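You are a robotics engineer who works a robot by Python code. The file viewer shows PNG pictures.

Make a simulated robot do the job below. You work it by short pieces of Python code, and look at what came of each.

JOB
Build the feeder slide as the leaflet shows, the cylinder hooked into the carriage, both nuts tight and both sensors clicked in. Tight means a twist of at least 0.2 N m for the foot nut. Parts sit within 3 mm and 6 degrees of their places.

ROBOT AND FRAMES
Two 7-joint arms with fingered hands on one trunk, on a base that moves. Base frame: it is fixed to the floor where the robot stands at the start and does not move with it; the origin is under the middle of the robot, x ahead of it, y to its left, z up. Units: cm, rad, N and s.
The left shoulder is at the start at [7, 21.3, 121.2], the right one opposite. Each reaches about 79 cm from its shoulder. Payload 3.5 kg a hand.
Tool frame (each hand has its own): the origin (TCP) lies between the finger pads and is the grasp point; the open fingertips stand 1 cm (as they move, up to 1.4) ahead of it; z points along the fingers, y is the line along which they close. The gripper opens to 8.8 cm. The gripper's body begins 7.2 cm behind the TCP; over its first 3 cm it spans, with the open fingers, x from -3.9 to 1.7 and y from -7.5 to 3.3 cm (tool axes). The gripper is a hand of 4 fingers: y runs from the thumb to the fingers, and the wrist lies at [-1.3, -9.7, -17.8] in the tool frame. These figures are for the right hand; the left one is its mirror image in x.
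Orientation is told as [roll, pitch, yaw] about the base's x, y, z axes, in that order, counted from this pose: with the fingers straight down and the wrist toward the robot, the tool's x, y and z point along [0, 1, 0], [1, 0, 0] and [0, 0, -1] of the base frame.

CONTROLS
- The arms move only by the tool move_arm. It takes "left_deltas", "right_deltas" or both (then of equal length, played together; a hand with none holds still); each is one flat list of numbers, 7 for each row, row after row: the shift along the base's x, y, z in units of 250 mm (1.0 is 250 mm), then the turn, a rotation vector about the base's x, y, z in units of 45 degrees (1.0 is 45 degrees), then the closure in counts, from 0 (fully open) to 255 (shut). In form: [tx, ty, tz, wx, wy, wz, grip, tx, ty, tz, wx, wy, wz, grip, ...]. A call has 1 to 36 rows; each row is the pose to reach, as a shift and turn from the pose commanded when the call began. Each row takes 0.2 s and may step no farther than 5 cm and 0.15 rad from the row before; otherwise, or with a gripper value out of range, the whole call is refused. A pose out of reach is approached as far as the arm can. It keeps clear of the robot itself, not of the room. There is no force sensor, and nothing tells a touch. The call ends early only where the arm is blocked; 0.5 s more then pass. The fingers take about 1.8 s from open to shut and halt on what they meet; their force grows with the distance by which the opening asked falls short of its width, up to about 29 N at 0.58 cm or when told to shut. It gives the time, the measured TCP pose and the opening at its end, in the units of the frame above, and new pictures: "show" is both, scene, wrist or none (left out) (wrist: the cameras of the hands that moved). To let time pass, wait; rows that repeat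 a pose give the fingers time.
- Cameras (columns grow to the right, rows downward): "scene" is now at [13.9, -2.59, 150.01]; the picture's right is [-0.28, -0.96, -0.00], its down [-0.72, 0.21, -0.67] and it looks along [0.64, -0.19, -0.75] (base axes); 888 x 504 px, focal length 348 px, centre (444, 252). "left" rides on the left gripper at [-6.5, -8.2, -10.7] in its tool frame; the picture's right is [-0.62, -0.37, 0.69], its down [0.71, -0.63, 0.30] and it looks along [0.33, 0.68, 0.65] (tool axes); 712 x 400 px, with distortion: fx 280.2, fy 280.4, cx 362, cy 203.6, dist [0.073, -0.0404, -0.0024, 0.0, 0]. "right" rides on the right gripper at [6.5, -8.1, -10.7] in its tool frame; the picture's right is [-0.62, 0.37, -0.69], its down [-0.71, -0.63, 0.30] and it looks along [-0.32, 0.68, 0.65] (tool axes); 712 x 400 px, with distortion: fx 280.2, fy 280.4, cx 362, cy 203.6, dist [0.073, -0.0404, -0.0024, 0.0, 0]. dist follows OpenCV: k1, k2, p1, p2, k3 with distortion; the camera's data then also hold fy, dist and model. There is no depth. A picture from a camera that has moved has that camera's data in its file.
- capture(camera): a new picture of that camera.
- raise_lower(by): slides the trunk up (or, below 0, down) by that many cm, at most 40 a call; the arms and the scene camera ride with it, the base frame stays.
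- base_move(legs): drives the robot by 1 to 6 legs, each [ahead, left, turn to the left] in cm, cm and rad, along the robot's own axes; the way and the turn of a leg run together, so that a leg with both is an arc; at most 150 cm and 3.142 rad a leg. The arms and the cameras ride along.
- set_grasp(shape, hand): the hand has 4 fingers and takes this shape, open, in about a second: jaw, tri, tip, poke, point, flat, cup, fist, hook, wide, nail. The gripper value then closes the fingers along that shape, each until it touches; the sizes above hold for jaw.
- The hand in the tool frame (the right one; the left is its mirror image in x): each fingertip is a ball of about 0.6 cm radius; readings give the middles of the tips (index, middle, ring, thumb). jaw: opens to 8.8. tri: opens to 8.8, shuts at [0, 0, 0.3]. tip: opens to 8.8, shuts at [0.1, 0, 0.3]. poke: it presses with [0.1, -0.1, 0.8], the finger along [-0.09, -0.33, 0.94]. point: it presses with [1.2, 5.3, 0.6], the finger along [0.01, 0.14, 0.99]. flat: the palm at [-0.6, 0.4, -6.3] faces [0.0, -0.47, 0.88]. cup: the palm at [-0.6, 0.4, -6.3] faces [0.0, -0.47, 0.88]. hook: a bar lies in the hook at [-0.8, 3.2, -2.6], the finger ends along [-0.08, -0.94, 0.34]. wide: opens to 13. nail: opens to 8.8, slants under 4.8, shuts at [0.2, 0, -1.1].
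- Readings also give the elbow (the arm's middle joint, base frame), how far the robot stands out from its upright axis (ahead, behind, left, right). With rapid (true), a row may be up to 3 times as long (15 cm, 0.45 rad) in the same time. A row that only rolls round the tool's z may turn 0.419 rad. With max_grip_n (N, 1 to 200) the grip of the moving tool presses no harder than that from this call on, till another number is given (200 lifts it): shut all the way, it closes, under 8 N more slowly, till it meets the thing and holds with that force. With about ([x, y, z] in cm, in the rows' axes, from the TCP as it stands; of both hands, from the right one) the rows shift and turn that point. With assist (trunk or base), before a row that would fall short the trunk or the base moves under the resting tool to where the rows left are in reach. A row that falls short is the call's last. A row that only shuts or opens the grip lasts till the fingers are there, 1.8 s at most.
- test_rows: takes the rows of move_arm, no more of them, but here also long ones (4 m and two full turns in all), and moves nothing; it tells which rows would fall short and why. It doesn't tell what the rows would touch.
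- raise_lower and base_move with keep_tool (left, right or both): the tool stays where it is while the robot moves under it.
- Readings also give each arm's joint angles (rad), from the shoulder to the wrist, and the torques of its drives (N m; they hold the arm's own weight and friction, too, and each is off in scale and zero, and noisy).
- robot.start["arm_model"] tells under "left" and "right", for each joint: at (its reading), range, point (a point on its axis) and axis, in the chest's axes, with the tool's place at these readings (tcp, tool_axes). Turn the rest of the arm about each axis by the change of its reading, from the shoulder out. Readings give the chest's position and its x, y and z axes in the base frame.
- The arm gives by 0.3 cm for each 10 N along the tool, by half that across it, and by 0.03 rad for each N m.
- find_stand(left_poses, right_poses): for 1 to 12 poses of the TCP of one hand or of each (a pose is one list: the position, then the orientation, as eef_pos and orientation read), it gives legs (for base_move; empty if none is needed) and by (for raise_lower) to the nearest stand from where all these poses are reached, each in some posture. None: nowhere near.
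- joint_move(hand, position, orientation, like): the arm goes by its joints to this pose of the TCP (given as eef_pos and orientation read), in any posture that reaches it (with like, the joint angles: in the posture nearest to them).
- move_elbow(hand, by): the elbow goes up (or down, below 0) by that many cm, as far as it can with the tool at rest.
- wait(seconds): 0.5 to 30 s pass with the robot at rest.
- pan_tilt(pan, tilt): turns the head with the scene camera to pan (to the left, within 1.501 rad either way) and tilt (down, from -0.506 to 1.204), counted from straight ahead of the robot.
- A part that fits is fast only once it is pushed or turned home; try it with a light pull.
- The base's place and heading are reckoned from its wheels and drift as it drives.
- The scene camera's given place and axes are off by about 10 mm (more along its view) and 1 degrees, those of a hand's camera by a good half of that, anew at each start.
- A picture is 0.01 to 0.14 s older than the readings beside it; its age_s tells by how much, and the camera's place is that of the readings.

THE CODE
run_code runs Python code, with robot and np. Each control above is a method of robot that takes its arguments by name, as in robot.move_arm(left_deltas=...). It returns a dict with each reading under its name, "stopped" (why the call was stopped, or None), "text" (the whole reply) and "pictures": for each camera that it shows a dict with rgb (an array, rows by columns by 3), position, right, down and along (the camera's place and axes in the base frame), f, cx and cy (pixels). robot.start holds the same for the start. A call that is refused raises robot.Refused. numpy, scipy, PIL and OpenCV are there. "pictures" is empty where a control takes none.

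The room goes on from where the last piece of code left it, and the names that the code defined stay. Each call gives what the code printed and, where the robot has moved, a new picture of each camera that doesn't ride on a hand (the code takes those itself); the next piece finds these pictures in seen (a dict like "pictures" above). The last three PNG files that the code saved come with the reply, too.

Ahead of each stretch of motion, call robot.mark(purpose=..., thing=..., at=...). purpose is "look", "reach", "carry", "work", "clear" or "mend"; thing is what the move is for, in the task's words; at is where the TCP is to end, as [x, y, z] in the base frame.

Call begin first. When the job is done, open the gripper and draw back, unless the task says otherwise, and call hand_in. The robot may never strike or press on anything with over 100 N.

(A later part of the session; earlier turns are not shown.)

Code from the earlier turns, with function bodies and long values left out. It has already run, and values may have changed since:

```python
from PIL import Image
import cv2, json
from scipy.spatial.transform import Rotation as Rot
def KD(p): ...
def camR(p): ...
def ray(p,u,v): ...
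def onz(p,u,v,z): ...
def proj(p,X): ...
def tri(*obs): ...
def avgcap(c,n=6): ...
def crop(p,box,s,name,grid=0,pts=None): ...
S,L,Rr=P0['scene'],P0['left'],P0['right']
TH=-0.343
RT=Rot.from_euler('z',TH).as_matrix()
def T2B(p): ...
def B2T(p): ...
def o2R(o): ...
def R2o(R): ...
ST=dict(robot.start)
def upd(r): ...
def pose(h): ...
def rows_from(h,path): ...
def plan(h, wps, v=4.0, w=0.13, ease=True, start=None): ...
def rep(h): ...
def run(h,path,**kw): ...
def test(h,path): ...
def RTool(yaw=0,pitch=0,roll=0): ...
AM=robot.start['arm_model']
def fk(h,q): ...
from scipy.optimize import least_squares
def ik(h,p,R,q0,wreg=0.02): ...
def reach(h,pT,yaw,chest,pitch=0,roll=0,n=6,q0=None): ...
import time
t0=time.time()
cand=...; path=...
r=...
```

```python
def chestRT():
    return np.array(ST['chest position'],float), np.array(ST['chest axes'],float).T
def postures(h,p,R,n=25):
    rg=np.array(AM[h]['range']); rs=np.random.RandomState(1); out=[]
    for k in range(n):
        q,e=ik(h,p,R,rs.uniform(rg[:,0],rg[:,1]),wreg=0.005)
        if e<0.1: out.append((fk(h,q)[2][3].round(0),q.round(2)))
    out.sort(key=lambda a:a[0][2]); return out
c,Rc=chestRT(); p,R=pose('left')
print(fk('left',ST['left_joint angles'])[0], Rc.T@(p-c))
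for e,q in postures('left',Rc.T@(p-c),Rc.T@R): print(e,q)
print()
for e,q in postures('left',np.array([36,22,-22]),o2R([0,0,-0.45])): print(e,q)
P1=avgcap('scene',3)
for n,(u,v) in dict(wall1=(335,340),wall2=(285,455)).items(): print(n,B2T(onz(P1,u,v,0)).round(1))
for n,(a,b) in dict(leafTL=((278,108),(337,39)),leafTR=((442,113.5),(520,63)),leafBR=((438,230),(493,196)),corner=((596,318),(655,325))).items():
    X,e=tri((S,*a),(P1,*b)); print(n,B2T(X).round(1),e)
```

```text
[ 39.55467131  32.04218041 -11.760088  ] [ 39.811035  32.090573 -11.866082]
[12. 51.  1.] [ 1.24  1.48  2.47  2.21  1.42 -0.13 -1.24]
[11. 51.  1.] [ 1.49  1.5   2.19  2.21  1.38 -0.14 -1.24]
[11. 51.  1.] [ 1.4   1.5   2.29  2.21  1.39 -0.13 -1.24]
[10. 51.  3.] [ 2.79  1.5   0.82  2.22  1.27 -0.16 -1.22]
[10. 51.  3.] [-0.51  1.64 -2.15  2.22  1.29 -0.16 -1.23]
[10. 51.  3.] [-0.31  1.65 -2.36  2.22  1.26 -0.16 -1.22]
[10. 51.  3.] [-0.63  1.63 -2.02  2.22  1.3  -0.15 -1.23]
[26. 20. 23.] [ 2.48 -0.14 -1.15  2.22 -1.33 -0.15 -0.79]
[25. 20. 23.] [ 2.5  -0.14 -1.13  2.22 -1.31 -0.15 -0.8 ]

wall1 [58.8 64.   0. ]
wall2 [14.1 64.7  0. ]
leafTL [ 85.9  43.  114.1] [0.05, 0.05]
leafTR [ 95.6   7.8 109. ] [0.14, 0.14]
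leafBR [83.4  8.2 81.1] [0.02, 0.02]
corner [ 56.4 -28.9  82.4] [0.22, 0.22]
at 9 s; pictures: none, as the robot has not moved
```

```python
_A={h:np.array(AM[h]['axis'])/np.linalg.norm(AM[h]['axis'],axis=1)[:,None] for h in AM}
_P={h:np.array(AM[h]['point']) for h in AM}
def skew(a): return np.array([[0,-a[2],a[1]],[a[2],0,-a[0]],[-a[1],a[0],0]])
_K={h:[skew(a) for a in _A[h]] for h in AM}; _K2={h:[k@k for k in _K[h]] for h in AM}
_TA={h:np.array(AM[h]['tool_axes']).T for h in AM}; I3=np.eye(3)
def fk(h,q):
    R=I3; t=np.zeros(3); pts=np.empty((7,3));axs=np.empty((7,3)); d=np.array(q)-AM[h]['at']; s=np.sin(d); c=1-np.cos(d)
    for i in range(7):
        p=_P[h][i]; pts[i]=R@p+t; axs[i]=R@_A[h][i]
        R=R@(I3+s[i]*_K[h][i]+c[i]*_K2[h][i]); t=pts[i]-R@p
    return R@AM[h]['tcp']+t, R@_TA[h], pts,axs
def logR(R): return cv2.Rodrigues(R)[0][:,0]
def ik(h,p,R,q0,it=50,mar=0.02):
    rg=np.array(AM[h]['range']); lo,hi=rg[:,0]+mar,rg[:,1]-mar; q=np.clip(q0,lo,hi)
    for k in range(it):
        x,Rx,P_,A=fk(h,q); e=np.r_[p-x,20*logR(R@Rx.T)]; n=np.linalg.norm(e)
        if n<0.02: break
        d=x-P_; J=np.vstack([(A[:,[1,2,0]]*d[:,[2,0,1]]-A[:,[2,0,1]]*d[:,[1,2,0]]).T,20*A.T])
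        for _ in range(2):
            dq=J.T@np.linalg.solve(J@J.T+(0.3+n*.3)*np.eye(6),e)
            m=((q<=lo)&(dq<0))|((q>=hi)&(dq>0))
            if not m.any(): break
            J[:,m]=0
        q=np.clip(q+dq*min(1,0.5/max(abs(dq).max(),1e-9)),lo,hi)
    return q,n
def postures(h,p,R,n=60):
    rg=np.array(AM[h]['range']); rs=np.random.RandomState(1); out={}
    for k in range(n):
        q,e=ik(h,np.array(p,float),R,rs.uniform(rg[:,0],rg[:,1]))
        if e<0.1:
            el=fk(h,q)[2][3]; out[tuple((el/7).round())+(q[1]>1.6,)]=(el.round(0),q.round(2))
    return sorted(out.values(),key=lambda a:a[0][2])
t0=time.time()
for pp,yw in [([40,32,-12],-.45),([36,28,-22],-.45),([38,30,-20],0),([44,30,-12],0),([35,24,-31],0)]:
    print(pp,yw)
    for e,q in postures('left',pp,o2R([0,0,yw])): print('  ',e,q)
print(time.time()-t0)
```

```text
[40, 32, -12] -0.45
   [11. 51.  2.] [-1.13  1.63 -1.51  2.21  1.33 -0.14 -1.23]
   [10. 51.  3.] [-0.44  1.65 -2.24  2.22  1.27 -0.15 -1.22]
   [11. 51.  3.] [ 2.35  1.51  1.27  2.22  1.3  -0.15 -1.23]
   [10. 51.  4.] [ 2.95  1.47  0.63  2.22  1.23 -0.16 -1.22]
   [10. 51.  4.] [-0.17  1.68 -2.54  2.22  1.22 -0.16 -1.22]
   [27. 19. 21.] [ 2.41 -0.17 -1.21  2.21 -1.41 -0.12 -0.78]
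   [23. 22. 25.] [ 2.61 -0.08 -1.01  2.23 -1.14 -0.18 -0.81]
   [19. 25. 27.] [ 2.77  0.05 -0.83  2.24 -0.87 -0.22 -0.85]
[36, 28, -22] -0.45
   [ 9. 51. -3.] [ 2.95  1.71  0.39  2.47  1.2   0.18 -1.2 ]
   [ 8. 51. -1.] [-0.89  1.52 -2.13  2.47  1.07  0.18 -1.2 ]
   [31. 21. 16.] [ 2.21 -0.11 -1.05  2.47 -1.4   0.19 -1.13]
   [32. 20. 16.] [ 2.18 -0.13 -1.08  2.47 -1.45  0.19 -1.13]
   [30. 22. 18.] [ 2.29 -0.06 -0.97  2.47 -1.29  0.19 -1.13]
   [27. 25. 21.] [ 2.44  0.06 -0.83  2.47 -1.04  0.18 -1.14]
[38, 30, -20] 0
[44, 30, -12] 0
   [17. 49.  6.] [-1.04  1.89 -1.66  2.23  1.44  0.14 -0.61]
   [17. 49.  6.] [ 2.09  1.25  1.5   2.23  1.44  0.14 -0.61]
   [14. 47. 12.] [-0.4   2.02 -2.47  2.25  1.11  0.08 -0.56]
   [14. 46. 15.] [ 2.87  1.03  0.47  2.26  0.97  0.06 -0.54]
   [13. 45. 17.] [ 2.94  0.93  0.33  2.26  0.84  0.04 -0.52]
   [23. 13. 23.] [ 2.58 -0.35 -0.89  2.26 -0.93  0.05 -0.2 ]
   [20. 18. 27.] [ 2.77 -0.16 -0.63  2.27 -0.6   0.01 -0.26]
   [16. 26. 28.] [ 2.92  0.11 -0.38  2.28 -0.22 -0.01 -0.33]
[35, 24, -31] 0
5.619968414306641
at 9 s; pictures: none, as the robot has not moved
```

```python
c,Rc=chestRT(); hd=ST['robot x, y, heading'][2]
pt=c+Rc@np.array([45,25,-13]); Rt=o2R([0,0,hd-0.45])
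path=plan('left',[(pt,Rt,0)])
r=robot.test_rows(left_deltas=rows_from('left',path)); print(r['text'])
robot.mark(purpose='clear',thing='left elbow, away from the wall',at=[float(a) for a in pt])
run('left',path)
if ST['left_elbow'][2]<140:
    r=upd(robot.move_elbow(hand='left',by=float(146-ST['left_elbow'][2]))); print(r['stopped']); rep('left')
print(ST['stands out'])
def drive(X,Y,hdT=0.0,**kw):
    tgt=T2B([X,Y,0])[:2]; x,y,hd=ST['robot x, y, heading']; th=TH+hdT-hd
    d=Rot.from_euler('z',-hd).as_matrix()[:2,:2]@(tgt-[x,y])
    V=np.eye(2) if abs(th)<1e-4 else np.array([[np.sin(th)/th,-(1-np.cos(th))/th],[(1-np.cos(th))/th,np.sin(th)/th]])
    leg=np.linalg.solve(V,d); print('leg',leg,th)
    r=upd(robot.base_move(legs=[[float(leg[0]),float(leg[1]),float(th)]],**kw)); print(r['stopped'],B2T(list(ST['robot x, y, heading'][:2])+[0]),ST['robot x, y, heading'],ST['stands out']); return r
if ST['stands out'][2]<48:
    robot.mark(purpose='reach',thing='the bench with the feeder slide parts',at=[float(a) for a in T2B([65,-29,113])])
    drive(28,7); rep('left'); rep('right')
```

```text
every row is in reach
left fingertips at the last pose, as now bent (base frame): [[61.4, 16.9, 107.8], [62.2, 18.0, 107.7], [62.9, 19.2, 108.0], [53.2, 22.5, 107.8]]
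left T [ 47.42  38.06 107.8 ] rpy(deg) [  0.    0.1 -12.2] w 8.74 q [2.594, 1.133, 0.756, 2.192, 0.906, -0.058, -0.979] elbowT [ 14.  53. 132.] tau [7.19, -6.28, 5.95, -2.92, -0.76, 0.3, 0.08] t 10.5
None
left T [ 47.34  37.98 107.94] rpy(deg) [  0.    0.1 -12.2] w 8.74 q [2.915, 0.468, -0.108, 2.218, -0.016, -0.133, -0.78] elbowT [ 16.  41. 146.] tau [7.84, -3.99, 3.4, -4.62, -0.48, 0.34, 0.04] t 12.2
[51.8, 26.5, 41.5, 42.7]
leg [19.22524153  1.67237093] -0.24000000000000005
None [28.40109553  7.4135196   0.        ] [29.24, -2.57, -0.346] [51.8, 26.5, 41.7, 42.6]
left T [ 73.75  31.86 107.87] rpy(deg) [ -0.1   0.1 -26.1] w 8.74 q [2.918, 0.471, -0.106, 2.22, -0.012, -0.133, -0.782] elbowT [ 45.  42. 146.] tau [7.9, -4.44, 2.52, -3.98, -0.62, 0.43, 0.03] t 14.6
right T [ 65.51 -29.48 113.09] rpy(deg) [ 0.   0.  -0.3] w 8.77 q [2.967, -0.068, -0.942, 2.347, -0.686, -0.211, -0.557] elbowT [ 42. -15. 150.] tau [5.71, -3.39, -0.95, -5.45, -0.39, 0.4, 0.02] t 14.6
at 15 s; pictures: scene
```

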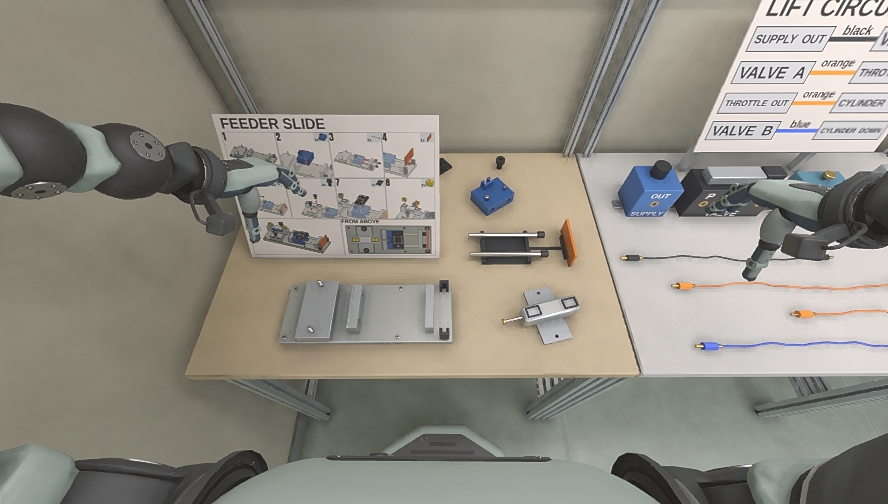

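```python
SH={}
def shot(name,c,n=4):
    p=avgcap(c,n)
    if c!='scene': p['tcp'],p['Rt']=pose(c)
    p['cam']=c; SH[name]=p; return p
s1=shot('s1','scene',8); l1=shot('l1','left',8); r1=shot('r1','right',8)
crop(s1,(260,135,620,365),5,'a.png',grid=20)
crop(l1,(0,0,712,400),2,'b.png',grid=50)
crop(r1,(0,0,712,400),2,'c.png',grid=50)
```

```text
at 15 s; pictures: a.png, b.png, c.png
```

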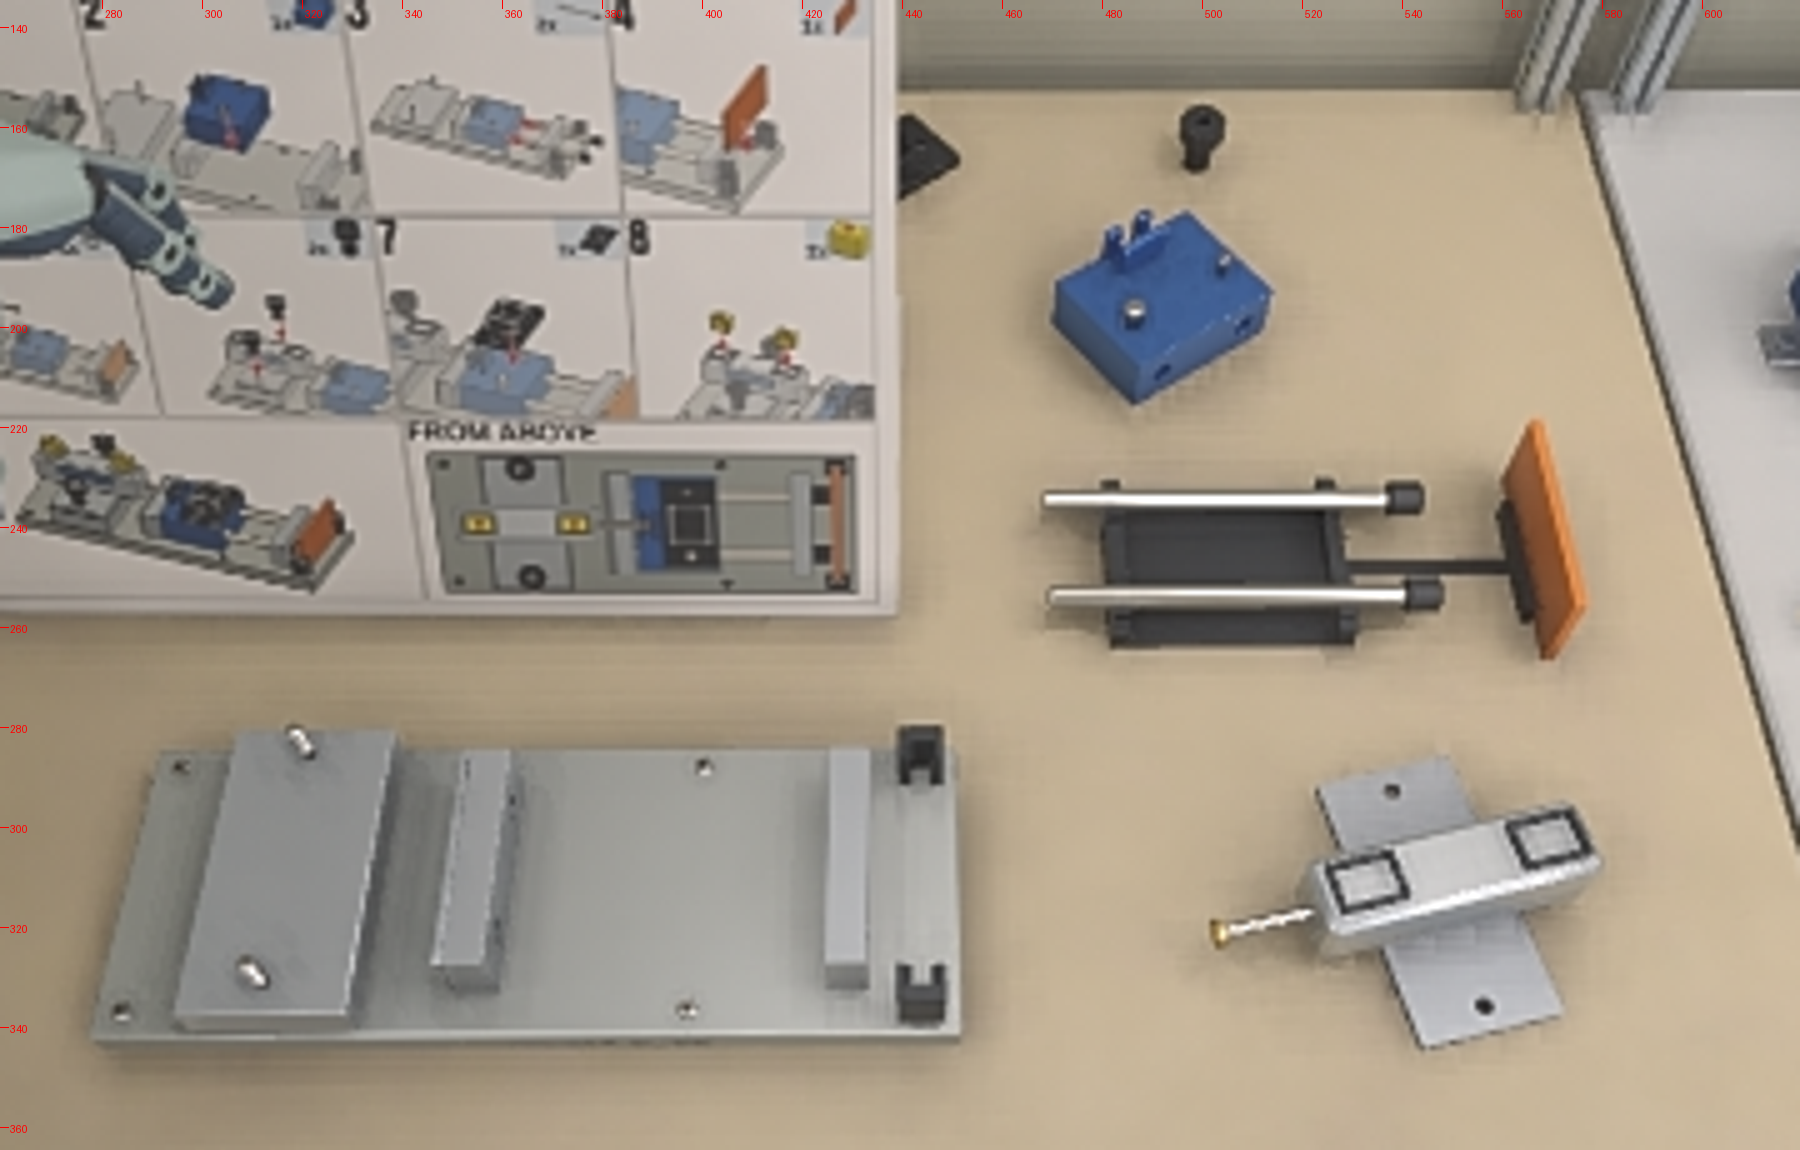

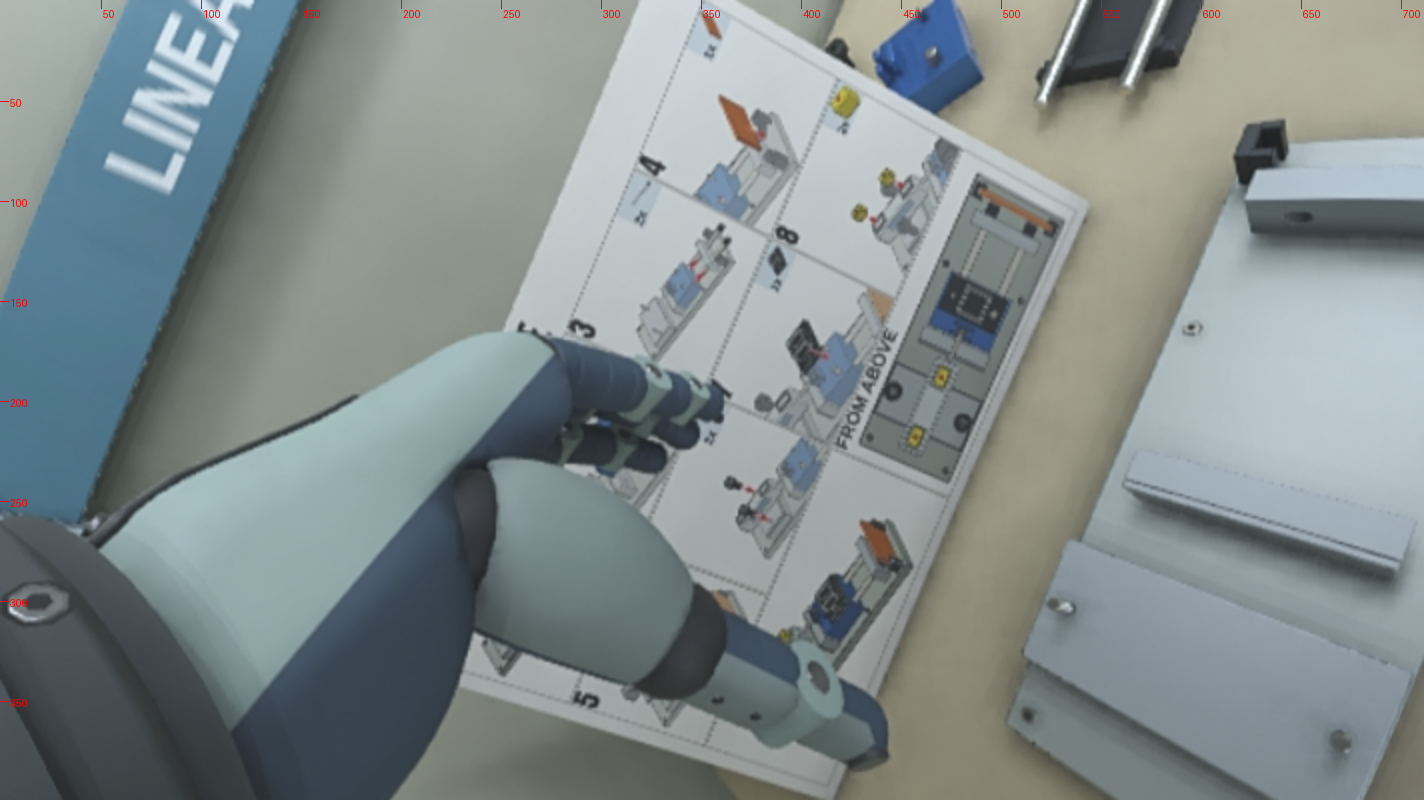

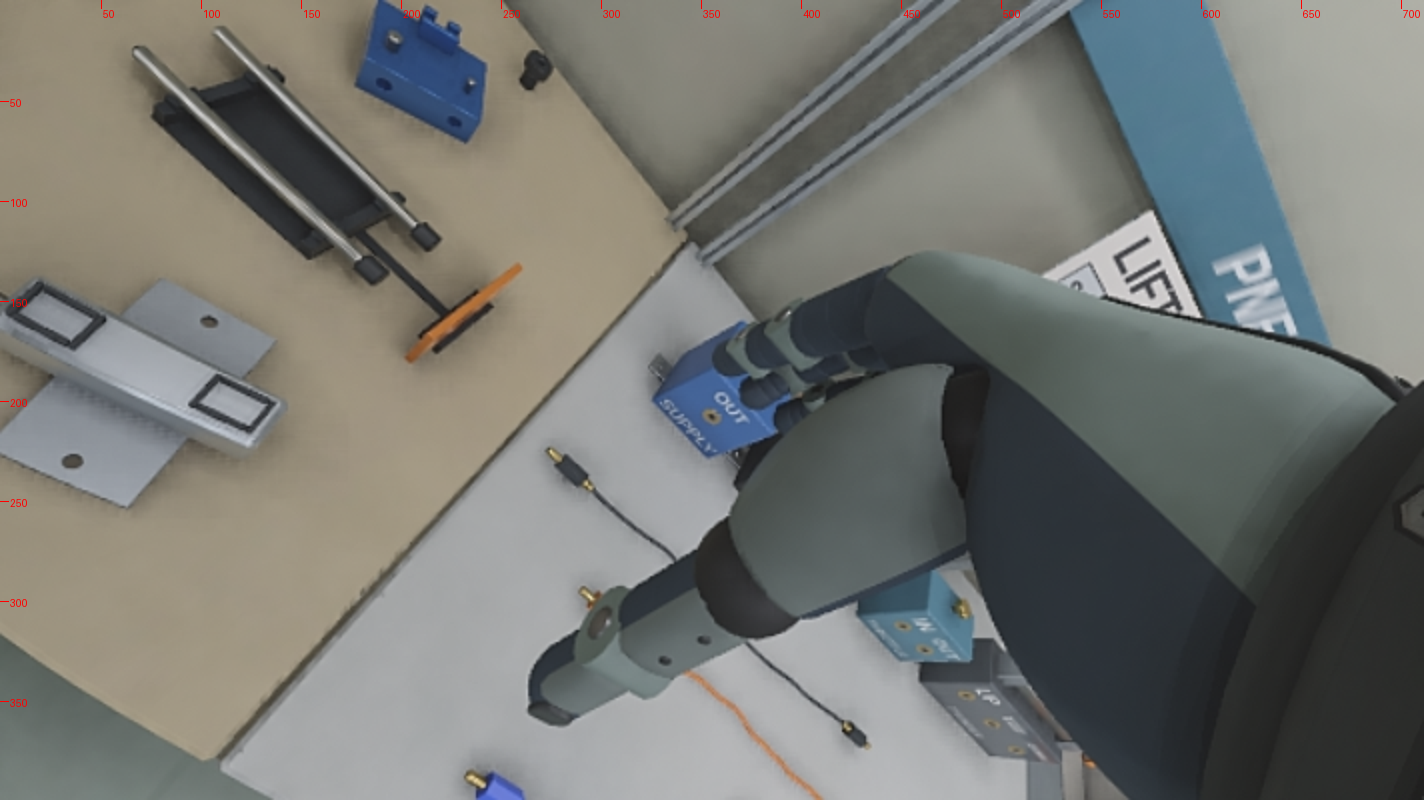

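```python
def virt(p,center,dirT,upT,size,npx,name=None,dist=None):
    # re-render picture p on the plane through 'center' (table frame) with normal dirT
    n=np.array(dirT,float);n/=np.linalg.norm(n);u=np.array(upT,float);u-=n*(u@n);u/=np.linalg.norm(u);rr=np.cross(u,n)
    W,H=size;w=npx;h=int(npx*H/W)
    a,b=np.meshgrid((np.arange(w)+.5)/w*W-W/2,H/2-(np.arange(h)+.5)/h*H)
    X=T2B(np.array(center)+a[...,None]*rr+b[...,None]*u).reshape(-1,3)
    uv=projf(p,X).reshape(h,w,2).astype(np.float32)
    im=cv2.remap(p['rgb'],uv[...,0],uv[...,1],cv2.INTER_CUBIC)
    if name: Image.fromarray(im).save(name)
    return im
def projf(p,X):
    K,D=KD(p); Xc=(np.atleast_2d(X)-np.array(p['position']))@camR(p)
    z=np.maximum(Xc[:,2],1e-3); x=Xc[:,0]/z;y=Xc[:,1]/z;r2=np.minimum(x*x+y*y,2.6)
    k=1+D[0]*r2+D[1]*r2*r2
    xd=x*k+2*D[2]*x*y+D[3]*(r2+2*x*x); yd=y*k+D[2]*(r2+2*y*y)+2*D[3]*x*y
    return np.stack([K[0,0]*xd+K[0,2],K[1,1]*yd+K[1,2]],1)
def triT(*obs):
    X,e=tri(*obs); return B2T(X).round(2),e
print('leaf BR',triT((s1,439,257),(l1,544,102)))
print('leaf BL',triT((s1,252,257),(l1,418,400)))
print('leaf 4',triT((s1,384,137),(l1,325,82)))
print('leaf 8',triT((s1,387,182),(l1,393.5,118)))
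print('hole far',triT((s1,400.3,287.5),(l1,595.5,163.5)))
print('corner far',triT((s1,295.6,287.5),(l1,513.5,357)))
print('rod tip near',triT((s1,469,253.5),(l1,563.5,41.5),(r1,68,25)))
print('rod tip far',triT((s1,468,234),(l1,521,50),(r1,109,16)))
print('big pin',triT((s1,486.4,196),(l1,467,26.5),(r1,196.5,18)))
print('cyl hole near',triT((s1,556.4,335.6),(r1,36,230)))
print('cyl hole far',triT((s1,538,292.3),(r1,104,160.5)))
print('corner',triT((s1,639,374),(r1,107,375)))
im=Image.fromarray(l1['rgb']).crop((280,0,560,400)).resize((1400,2000),Image.BICUBIC).rotate(-66,expand=True,resample=Image.BICUBIC)
im.crop((200,300,2300,1900)).save('a.png')
```

```text
leaf BR (array([81.23,  8.13, 82.87]), [0.82, 0.82])
leaf BL (array([74.62, 41.93, 95.12]), [0.39, 0.39])
leaf 4 (array([ 95.46,  18.01, 104.21]), [0.43, 0.43])
leaf 8 (array([90.75, 18.15, 96.61]), [0.66, 0.66])
hole far (array([72.98, 16.08, 84.73]), [0.74, 0.74])
corner far (array([71.87, 36.22, 87.78]), [0.63, 0.63])
rod tip near (array([80.66,  1.75, 85.26]), [0.79, 0.64, 0.16])
rod tip far (array([85.8 ,  1.75, 85.06]), [0.89, 0.77, 0.14])
big pin (array([95.02, -2.52, 87.16]), [1.0, 1.02, 0.32])
cyl hole near (array([ 63.35, -14.43,  84.39]), [0.25, 0.25])
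cyl hole far (array([ 72.22, -12.18,  84.66]), [0.31, 0.31])
corner (array([ 56.91, -28.63,  82.9 ]), [0.1, 0.1])
at 15 s; pictures: none, as the robot has not moved
```

View /workdir/runs/start0/a.png

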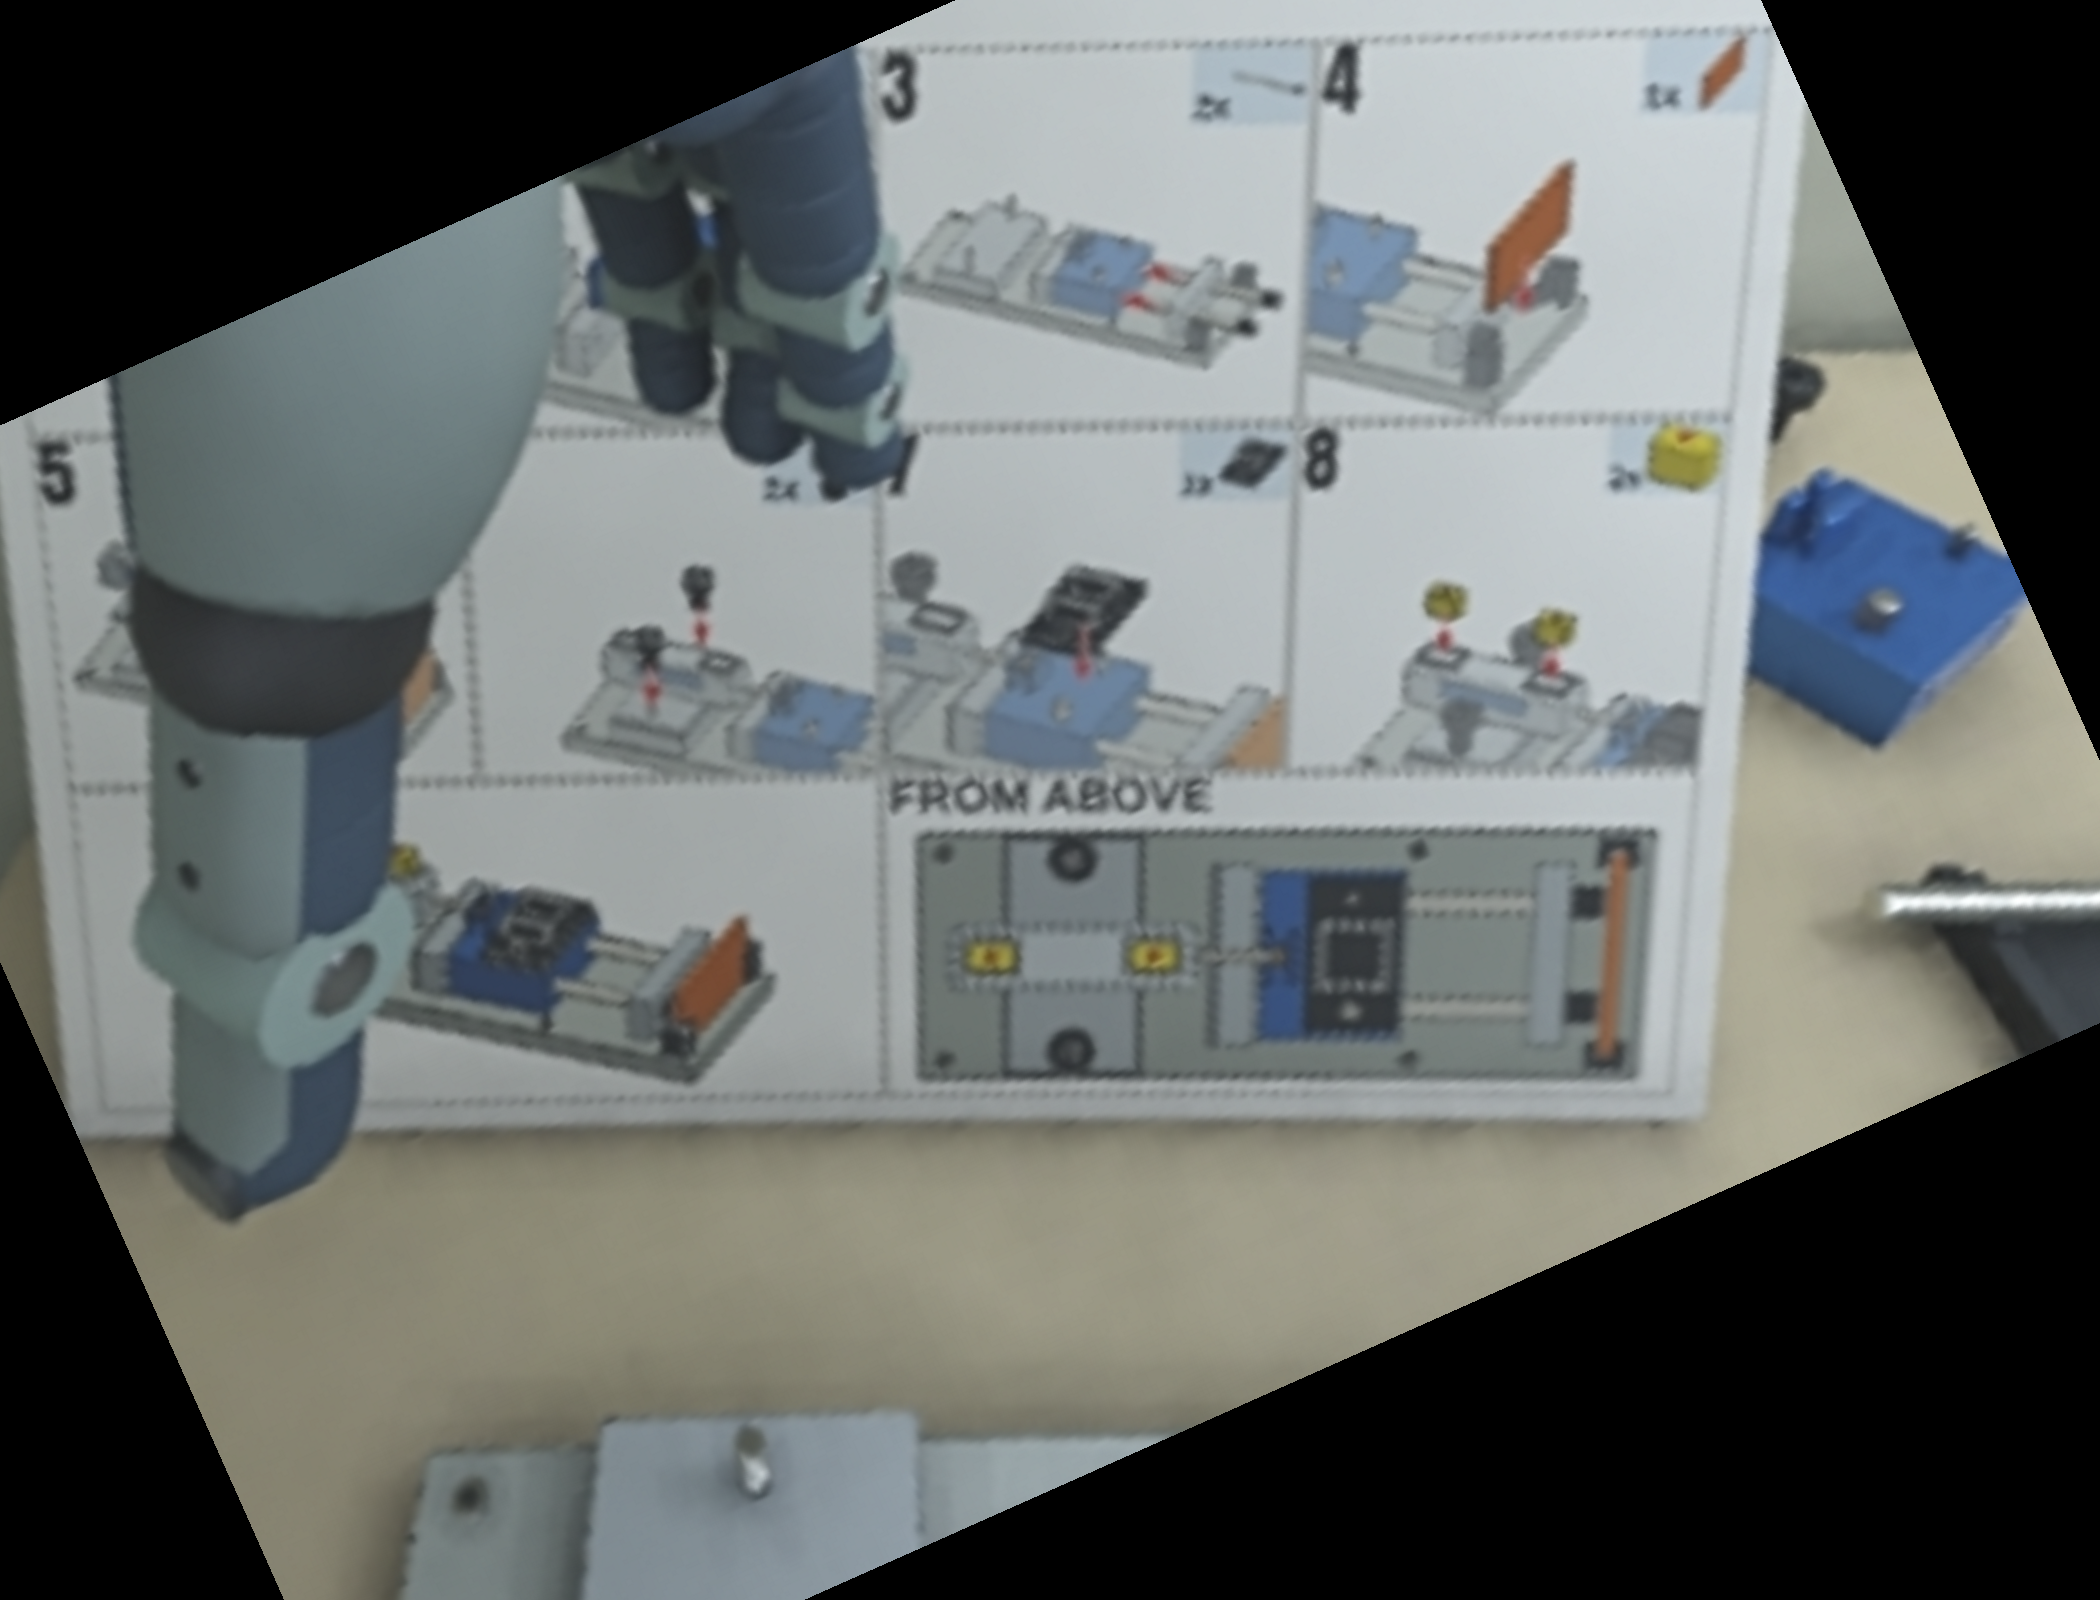

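```python
def onzT(p,u,v,z): return B2T(onz(p,u,v,z)).round(2)
for z in (86,87):
    cs=[onzT(s1,u,v,z) for u,v in [(470.5,191),(487,207.5),(514,192.5),(497,176.5)]]
    print(cs,np.mean(cs,0),[np.linalg.norm(cs[i]-cs[i-1]).round(2) for i in range(4)],[np.degrees(np.arctan2(*(cs[i]-cs[i-1])[1::-1])).round(1) for i in range(4)])
def multi(items,name,s=8):
    ims=[]
    for it in items:
        p,box=it[:2]; sc=it[2] if len(it)>2 else s
        crop(p,box,sc,'/tmp/_c.png',grid=10,pts=it[3] if len(it)>3 else None); ims.append(Image.open('/tmp/_c.png').copy())
    W=1800; x=y=0; hh=0; pos=[]
    for im in ims:
        if x+im.width>W: x=0;y+=hh+4;hh=0
        pos.append((x,y)); x+=im.width+4; hh=max(hh,im.height)
    out=Image.new('RGB',(max(p[0]+im.width for p,im in zip(pos,ims)),y+hh),'white')
    for p,im in zip(pos,ims): out.paste(im,p)
    out.save(name)
multi([(s1,(460,150,525,220)),(r1,(170,0,285,80)),(l1,(425,0,500,65))],'a.png')
print(onzT(s1,213,114,108),onzT(s1,439,115,108))
```

```text
[array([98.83,  0.42, 86.  ]), array([93.7 , -3.18, 86.  ]), array([98.3 , -9.97, 86.  ]), array([103.59,  -6.36,  86.  ])] [98.605  -4.7725 86.    ] [np.float64(8.28), np.float64(6.27), np.float64(8.2), np.float64(6.4)] [np.float64(125.1), np.float64(-144.9), np.float64(-55.9), np.float64(34.3)]
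[array([97.92,  0.52, 87.  ]), array([92.87, -3.01, 87.  ]), array([97.4, -9.7, 87. ]), array([102.6 ,  -6.14,  87.  ])] [97.6975 -4.5825 87.    ] [np.float64(8.14), np.float64(6.16), np.float64(8.08), np.float64(6.3)] [np.float64(125.1), np.float64(-145.0), np.float64(-55.9), np.float64(34.4)]
[ 97.95  49.53 108.  ] [ 97.46   7.71 108.  ]
at 15 s; pictures: _c.png, a.png
```

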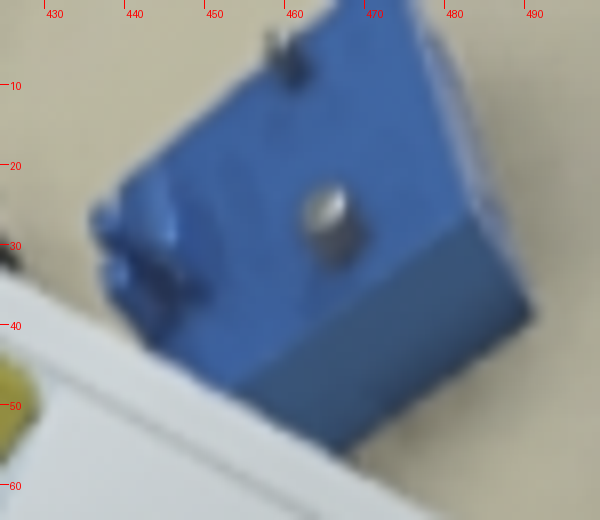

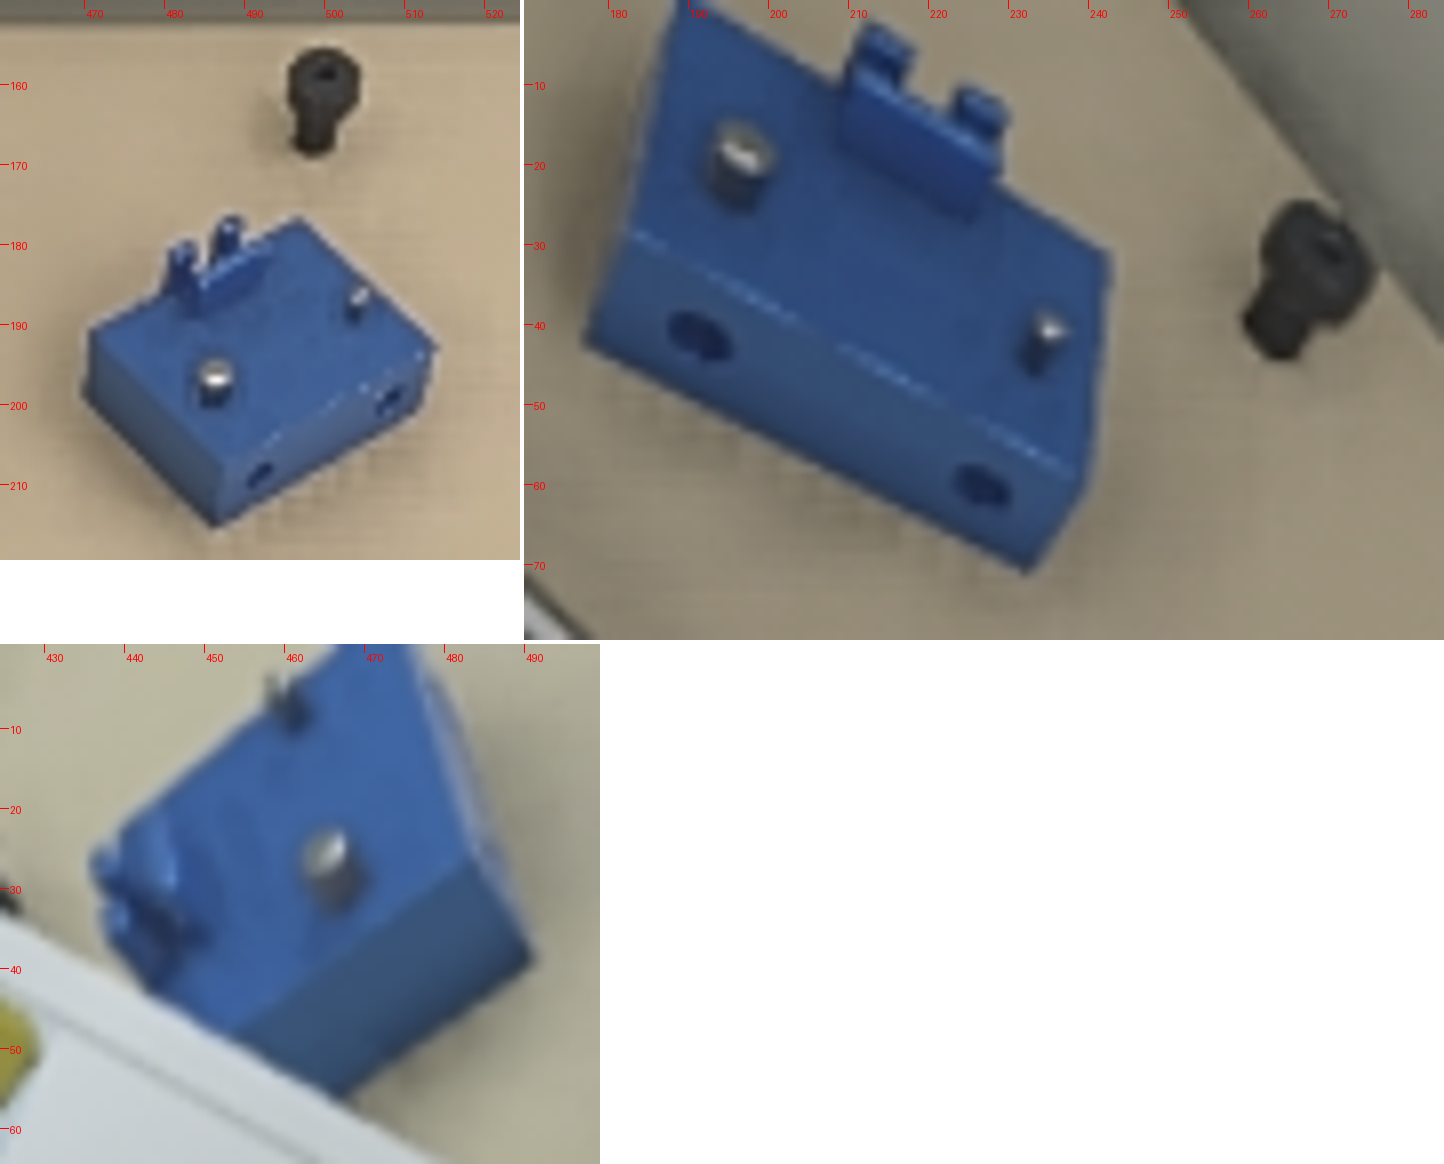

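```python
def RH(yaw,lean=0,nod=0):
    # lean: about tool y (wrist toward tool -x for +), nod: about tool x
    return RTool(yaw)@Rot.from_euler('y',np.radians(lean)).as_matrix()@Rot.from_euler('x',np.radians(nod)).as_matrix()
print(RT.T@RH(0,18)@np.array([0,0,-10]))
def W(p,R,g): return (T2B(p),R,g)
full=plan('right',[W([76,-17,103],RH(0,0),0),W([92,-9,98],RH(-40,15),0),W([98,-4.6,92],RH(-55.5,20),0),W([98,-4.6,85.5],RH(-55.5,20),0)])
test('right',full)
for ln in (15,20,25):
    c,Rc=chestRT(); q,e=ik('right',Rc.T@(T2B([98,-4.6,85.5])-c),Rc.T@RH(-55.5,ln),np.array(ST['right_joint angles'])); print(ln,q.round(2),e)
```

```text
[-5.28752348e-17 -3.09016994e+00  9.51056516e+00]
every row is in reach
right fingertips at the last pose, as now bent (base frame): [[92.5, -41.9, 85.5], [91.3, -42.3, 85.0], [89.9, -42.7, 84.8], [89.5, -32.4, 85.5]]
15 [ 1.51 -0.38 -0.18  0.59  0.49 -0.49  1.14] 0.015845718060926647
20 [ 1.58 -0.38 -0.14  0.77  0.44 -0.33  1.24] 0.0011923509285559043
25 [ 1.62 -0.37 -0.14  0.88  0.4  -0.19  1.33] 0.00022359470516565284
at 15 s; pictures: scene
```

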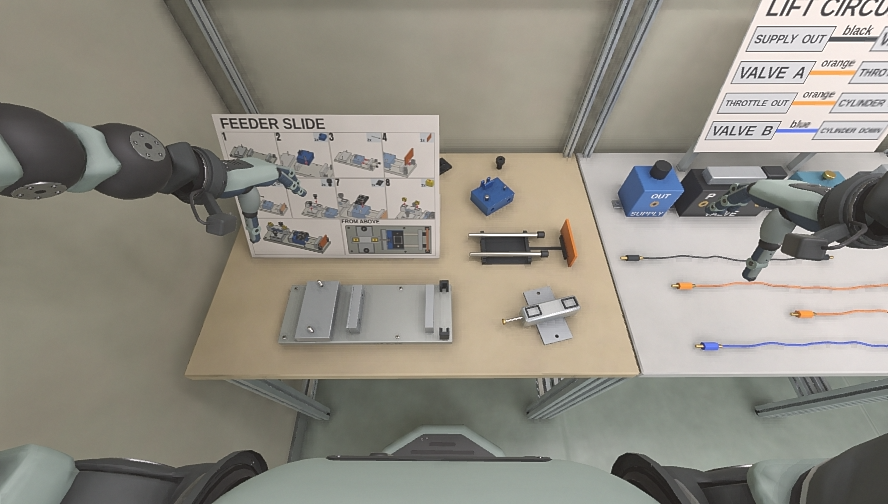

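```python
def mark(purpose,thing,pT): robot.mark(purpose=purpose,thing=thing,at=[round(float(a),1) for a in T2B(pT)])
mark('reach','carriage',[98,-4.6,86])
r=upd(robot.set_grasp(shape='wide',hand='right')); print(ST['right_fingertips'])
run('right',plan('right',[W([78,-14,101],RH(0,0),0)]))
r2=shot('r2','right'); s2=shot('s2','scene'); l2=shot('l2','left')
r2['tips']=ST['right_fingertips']
crop(r2,(0,0,712,400),2,'a.png',grid=50)
```

```text
[[0.51, 7.01, -1.19], [-0.85, 7.03, -0.93], [-2.3, 6.93, -1.36], [-0.03, -6.96, -1.02]]
right T [ 77.96 -14.13 101.13] rpy(deg) [-0.1 -0.  -0.3] w 12.91 q [2.559, -0.213, -0.227, 2.164, -0.293, 0.236, 0.052] elbowT [ 54.  -8. 144.] tau [11.41, 0.75, -1.42, -3.71, 0.04, 0.63, 0.04] t 18.3
at 18 s; pictures: scene, a.png
```

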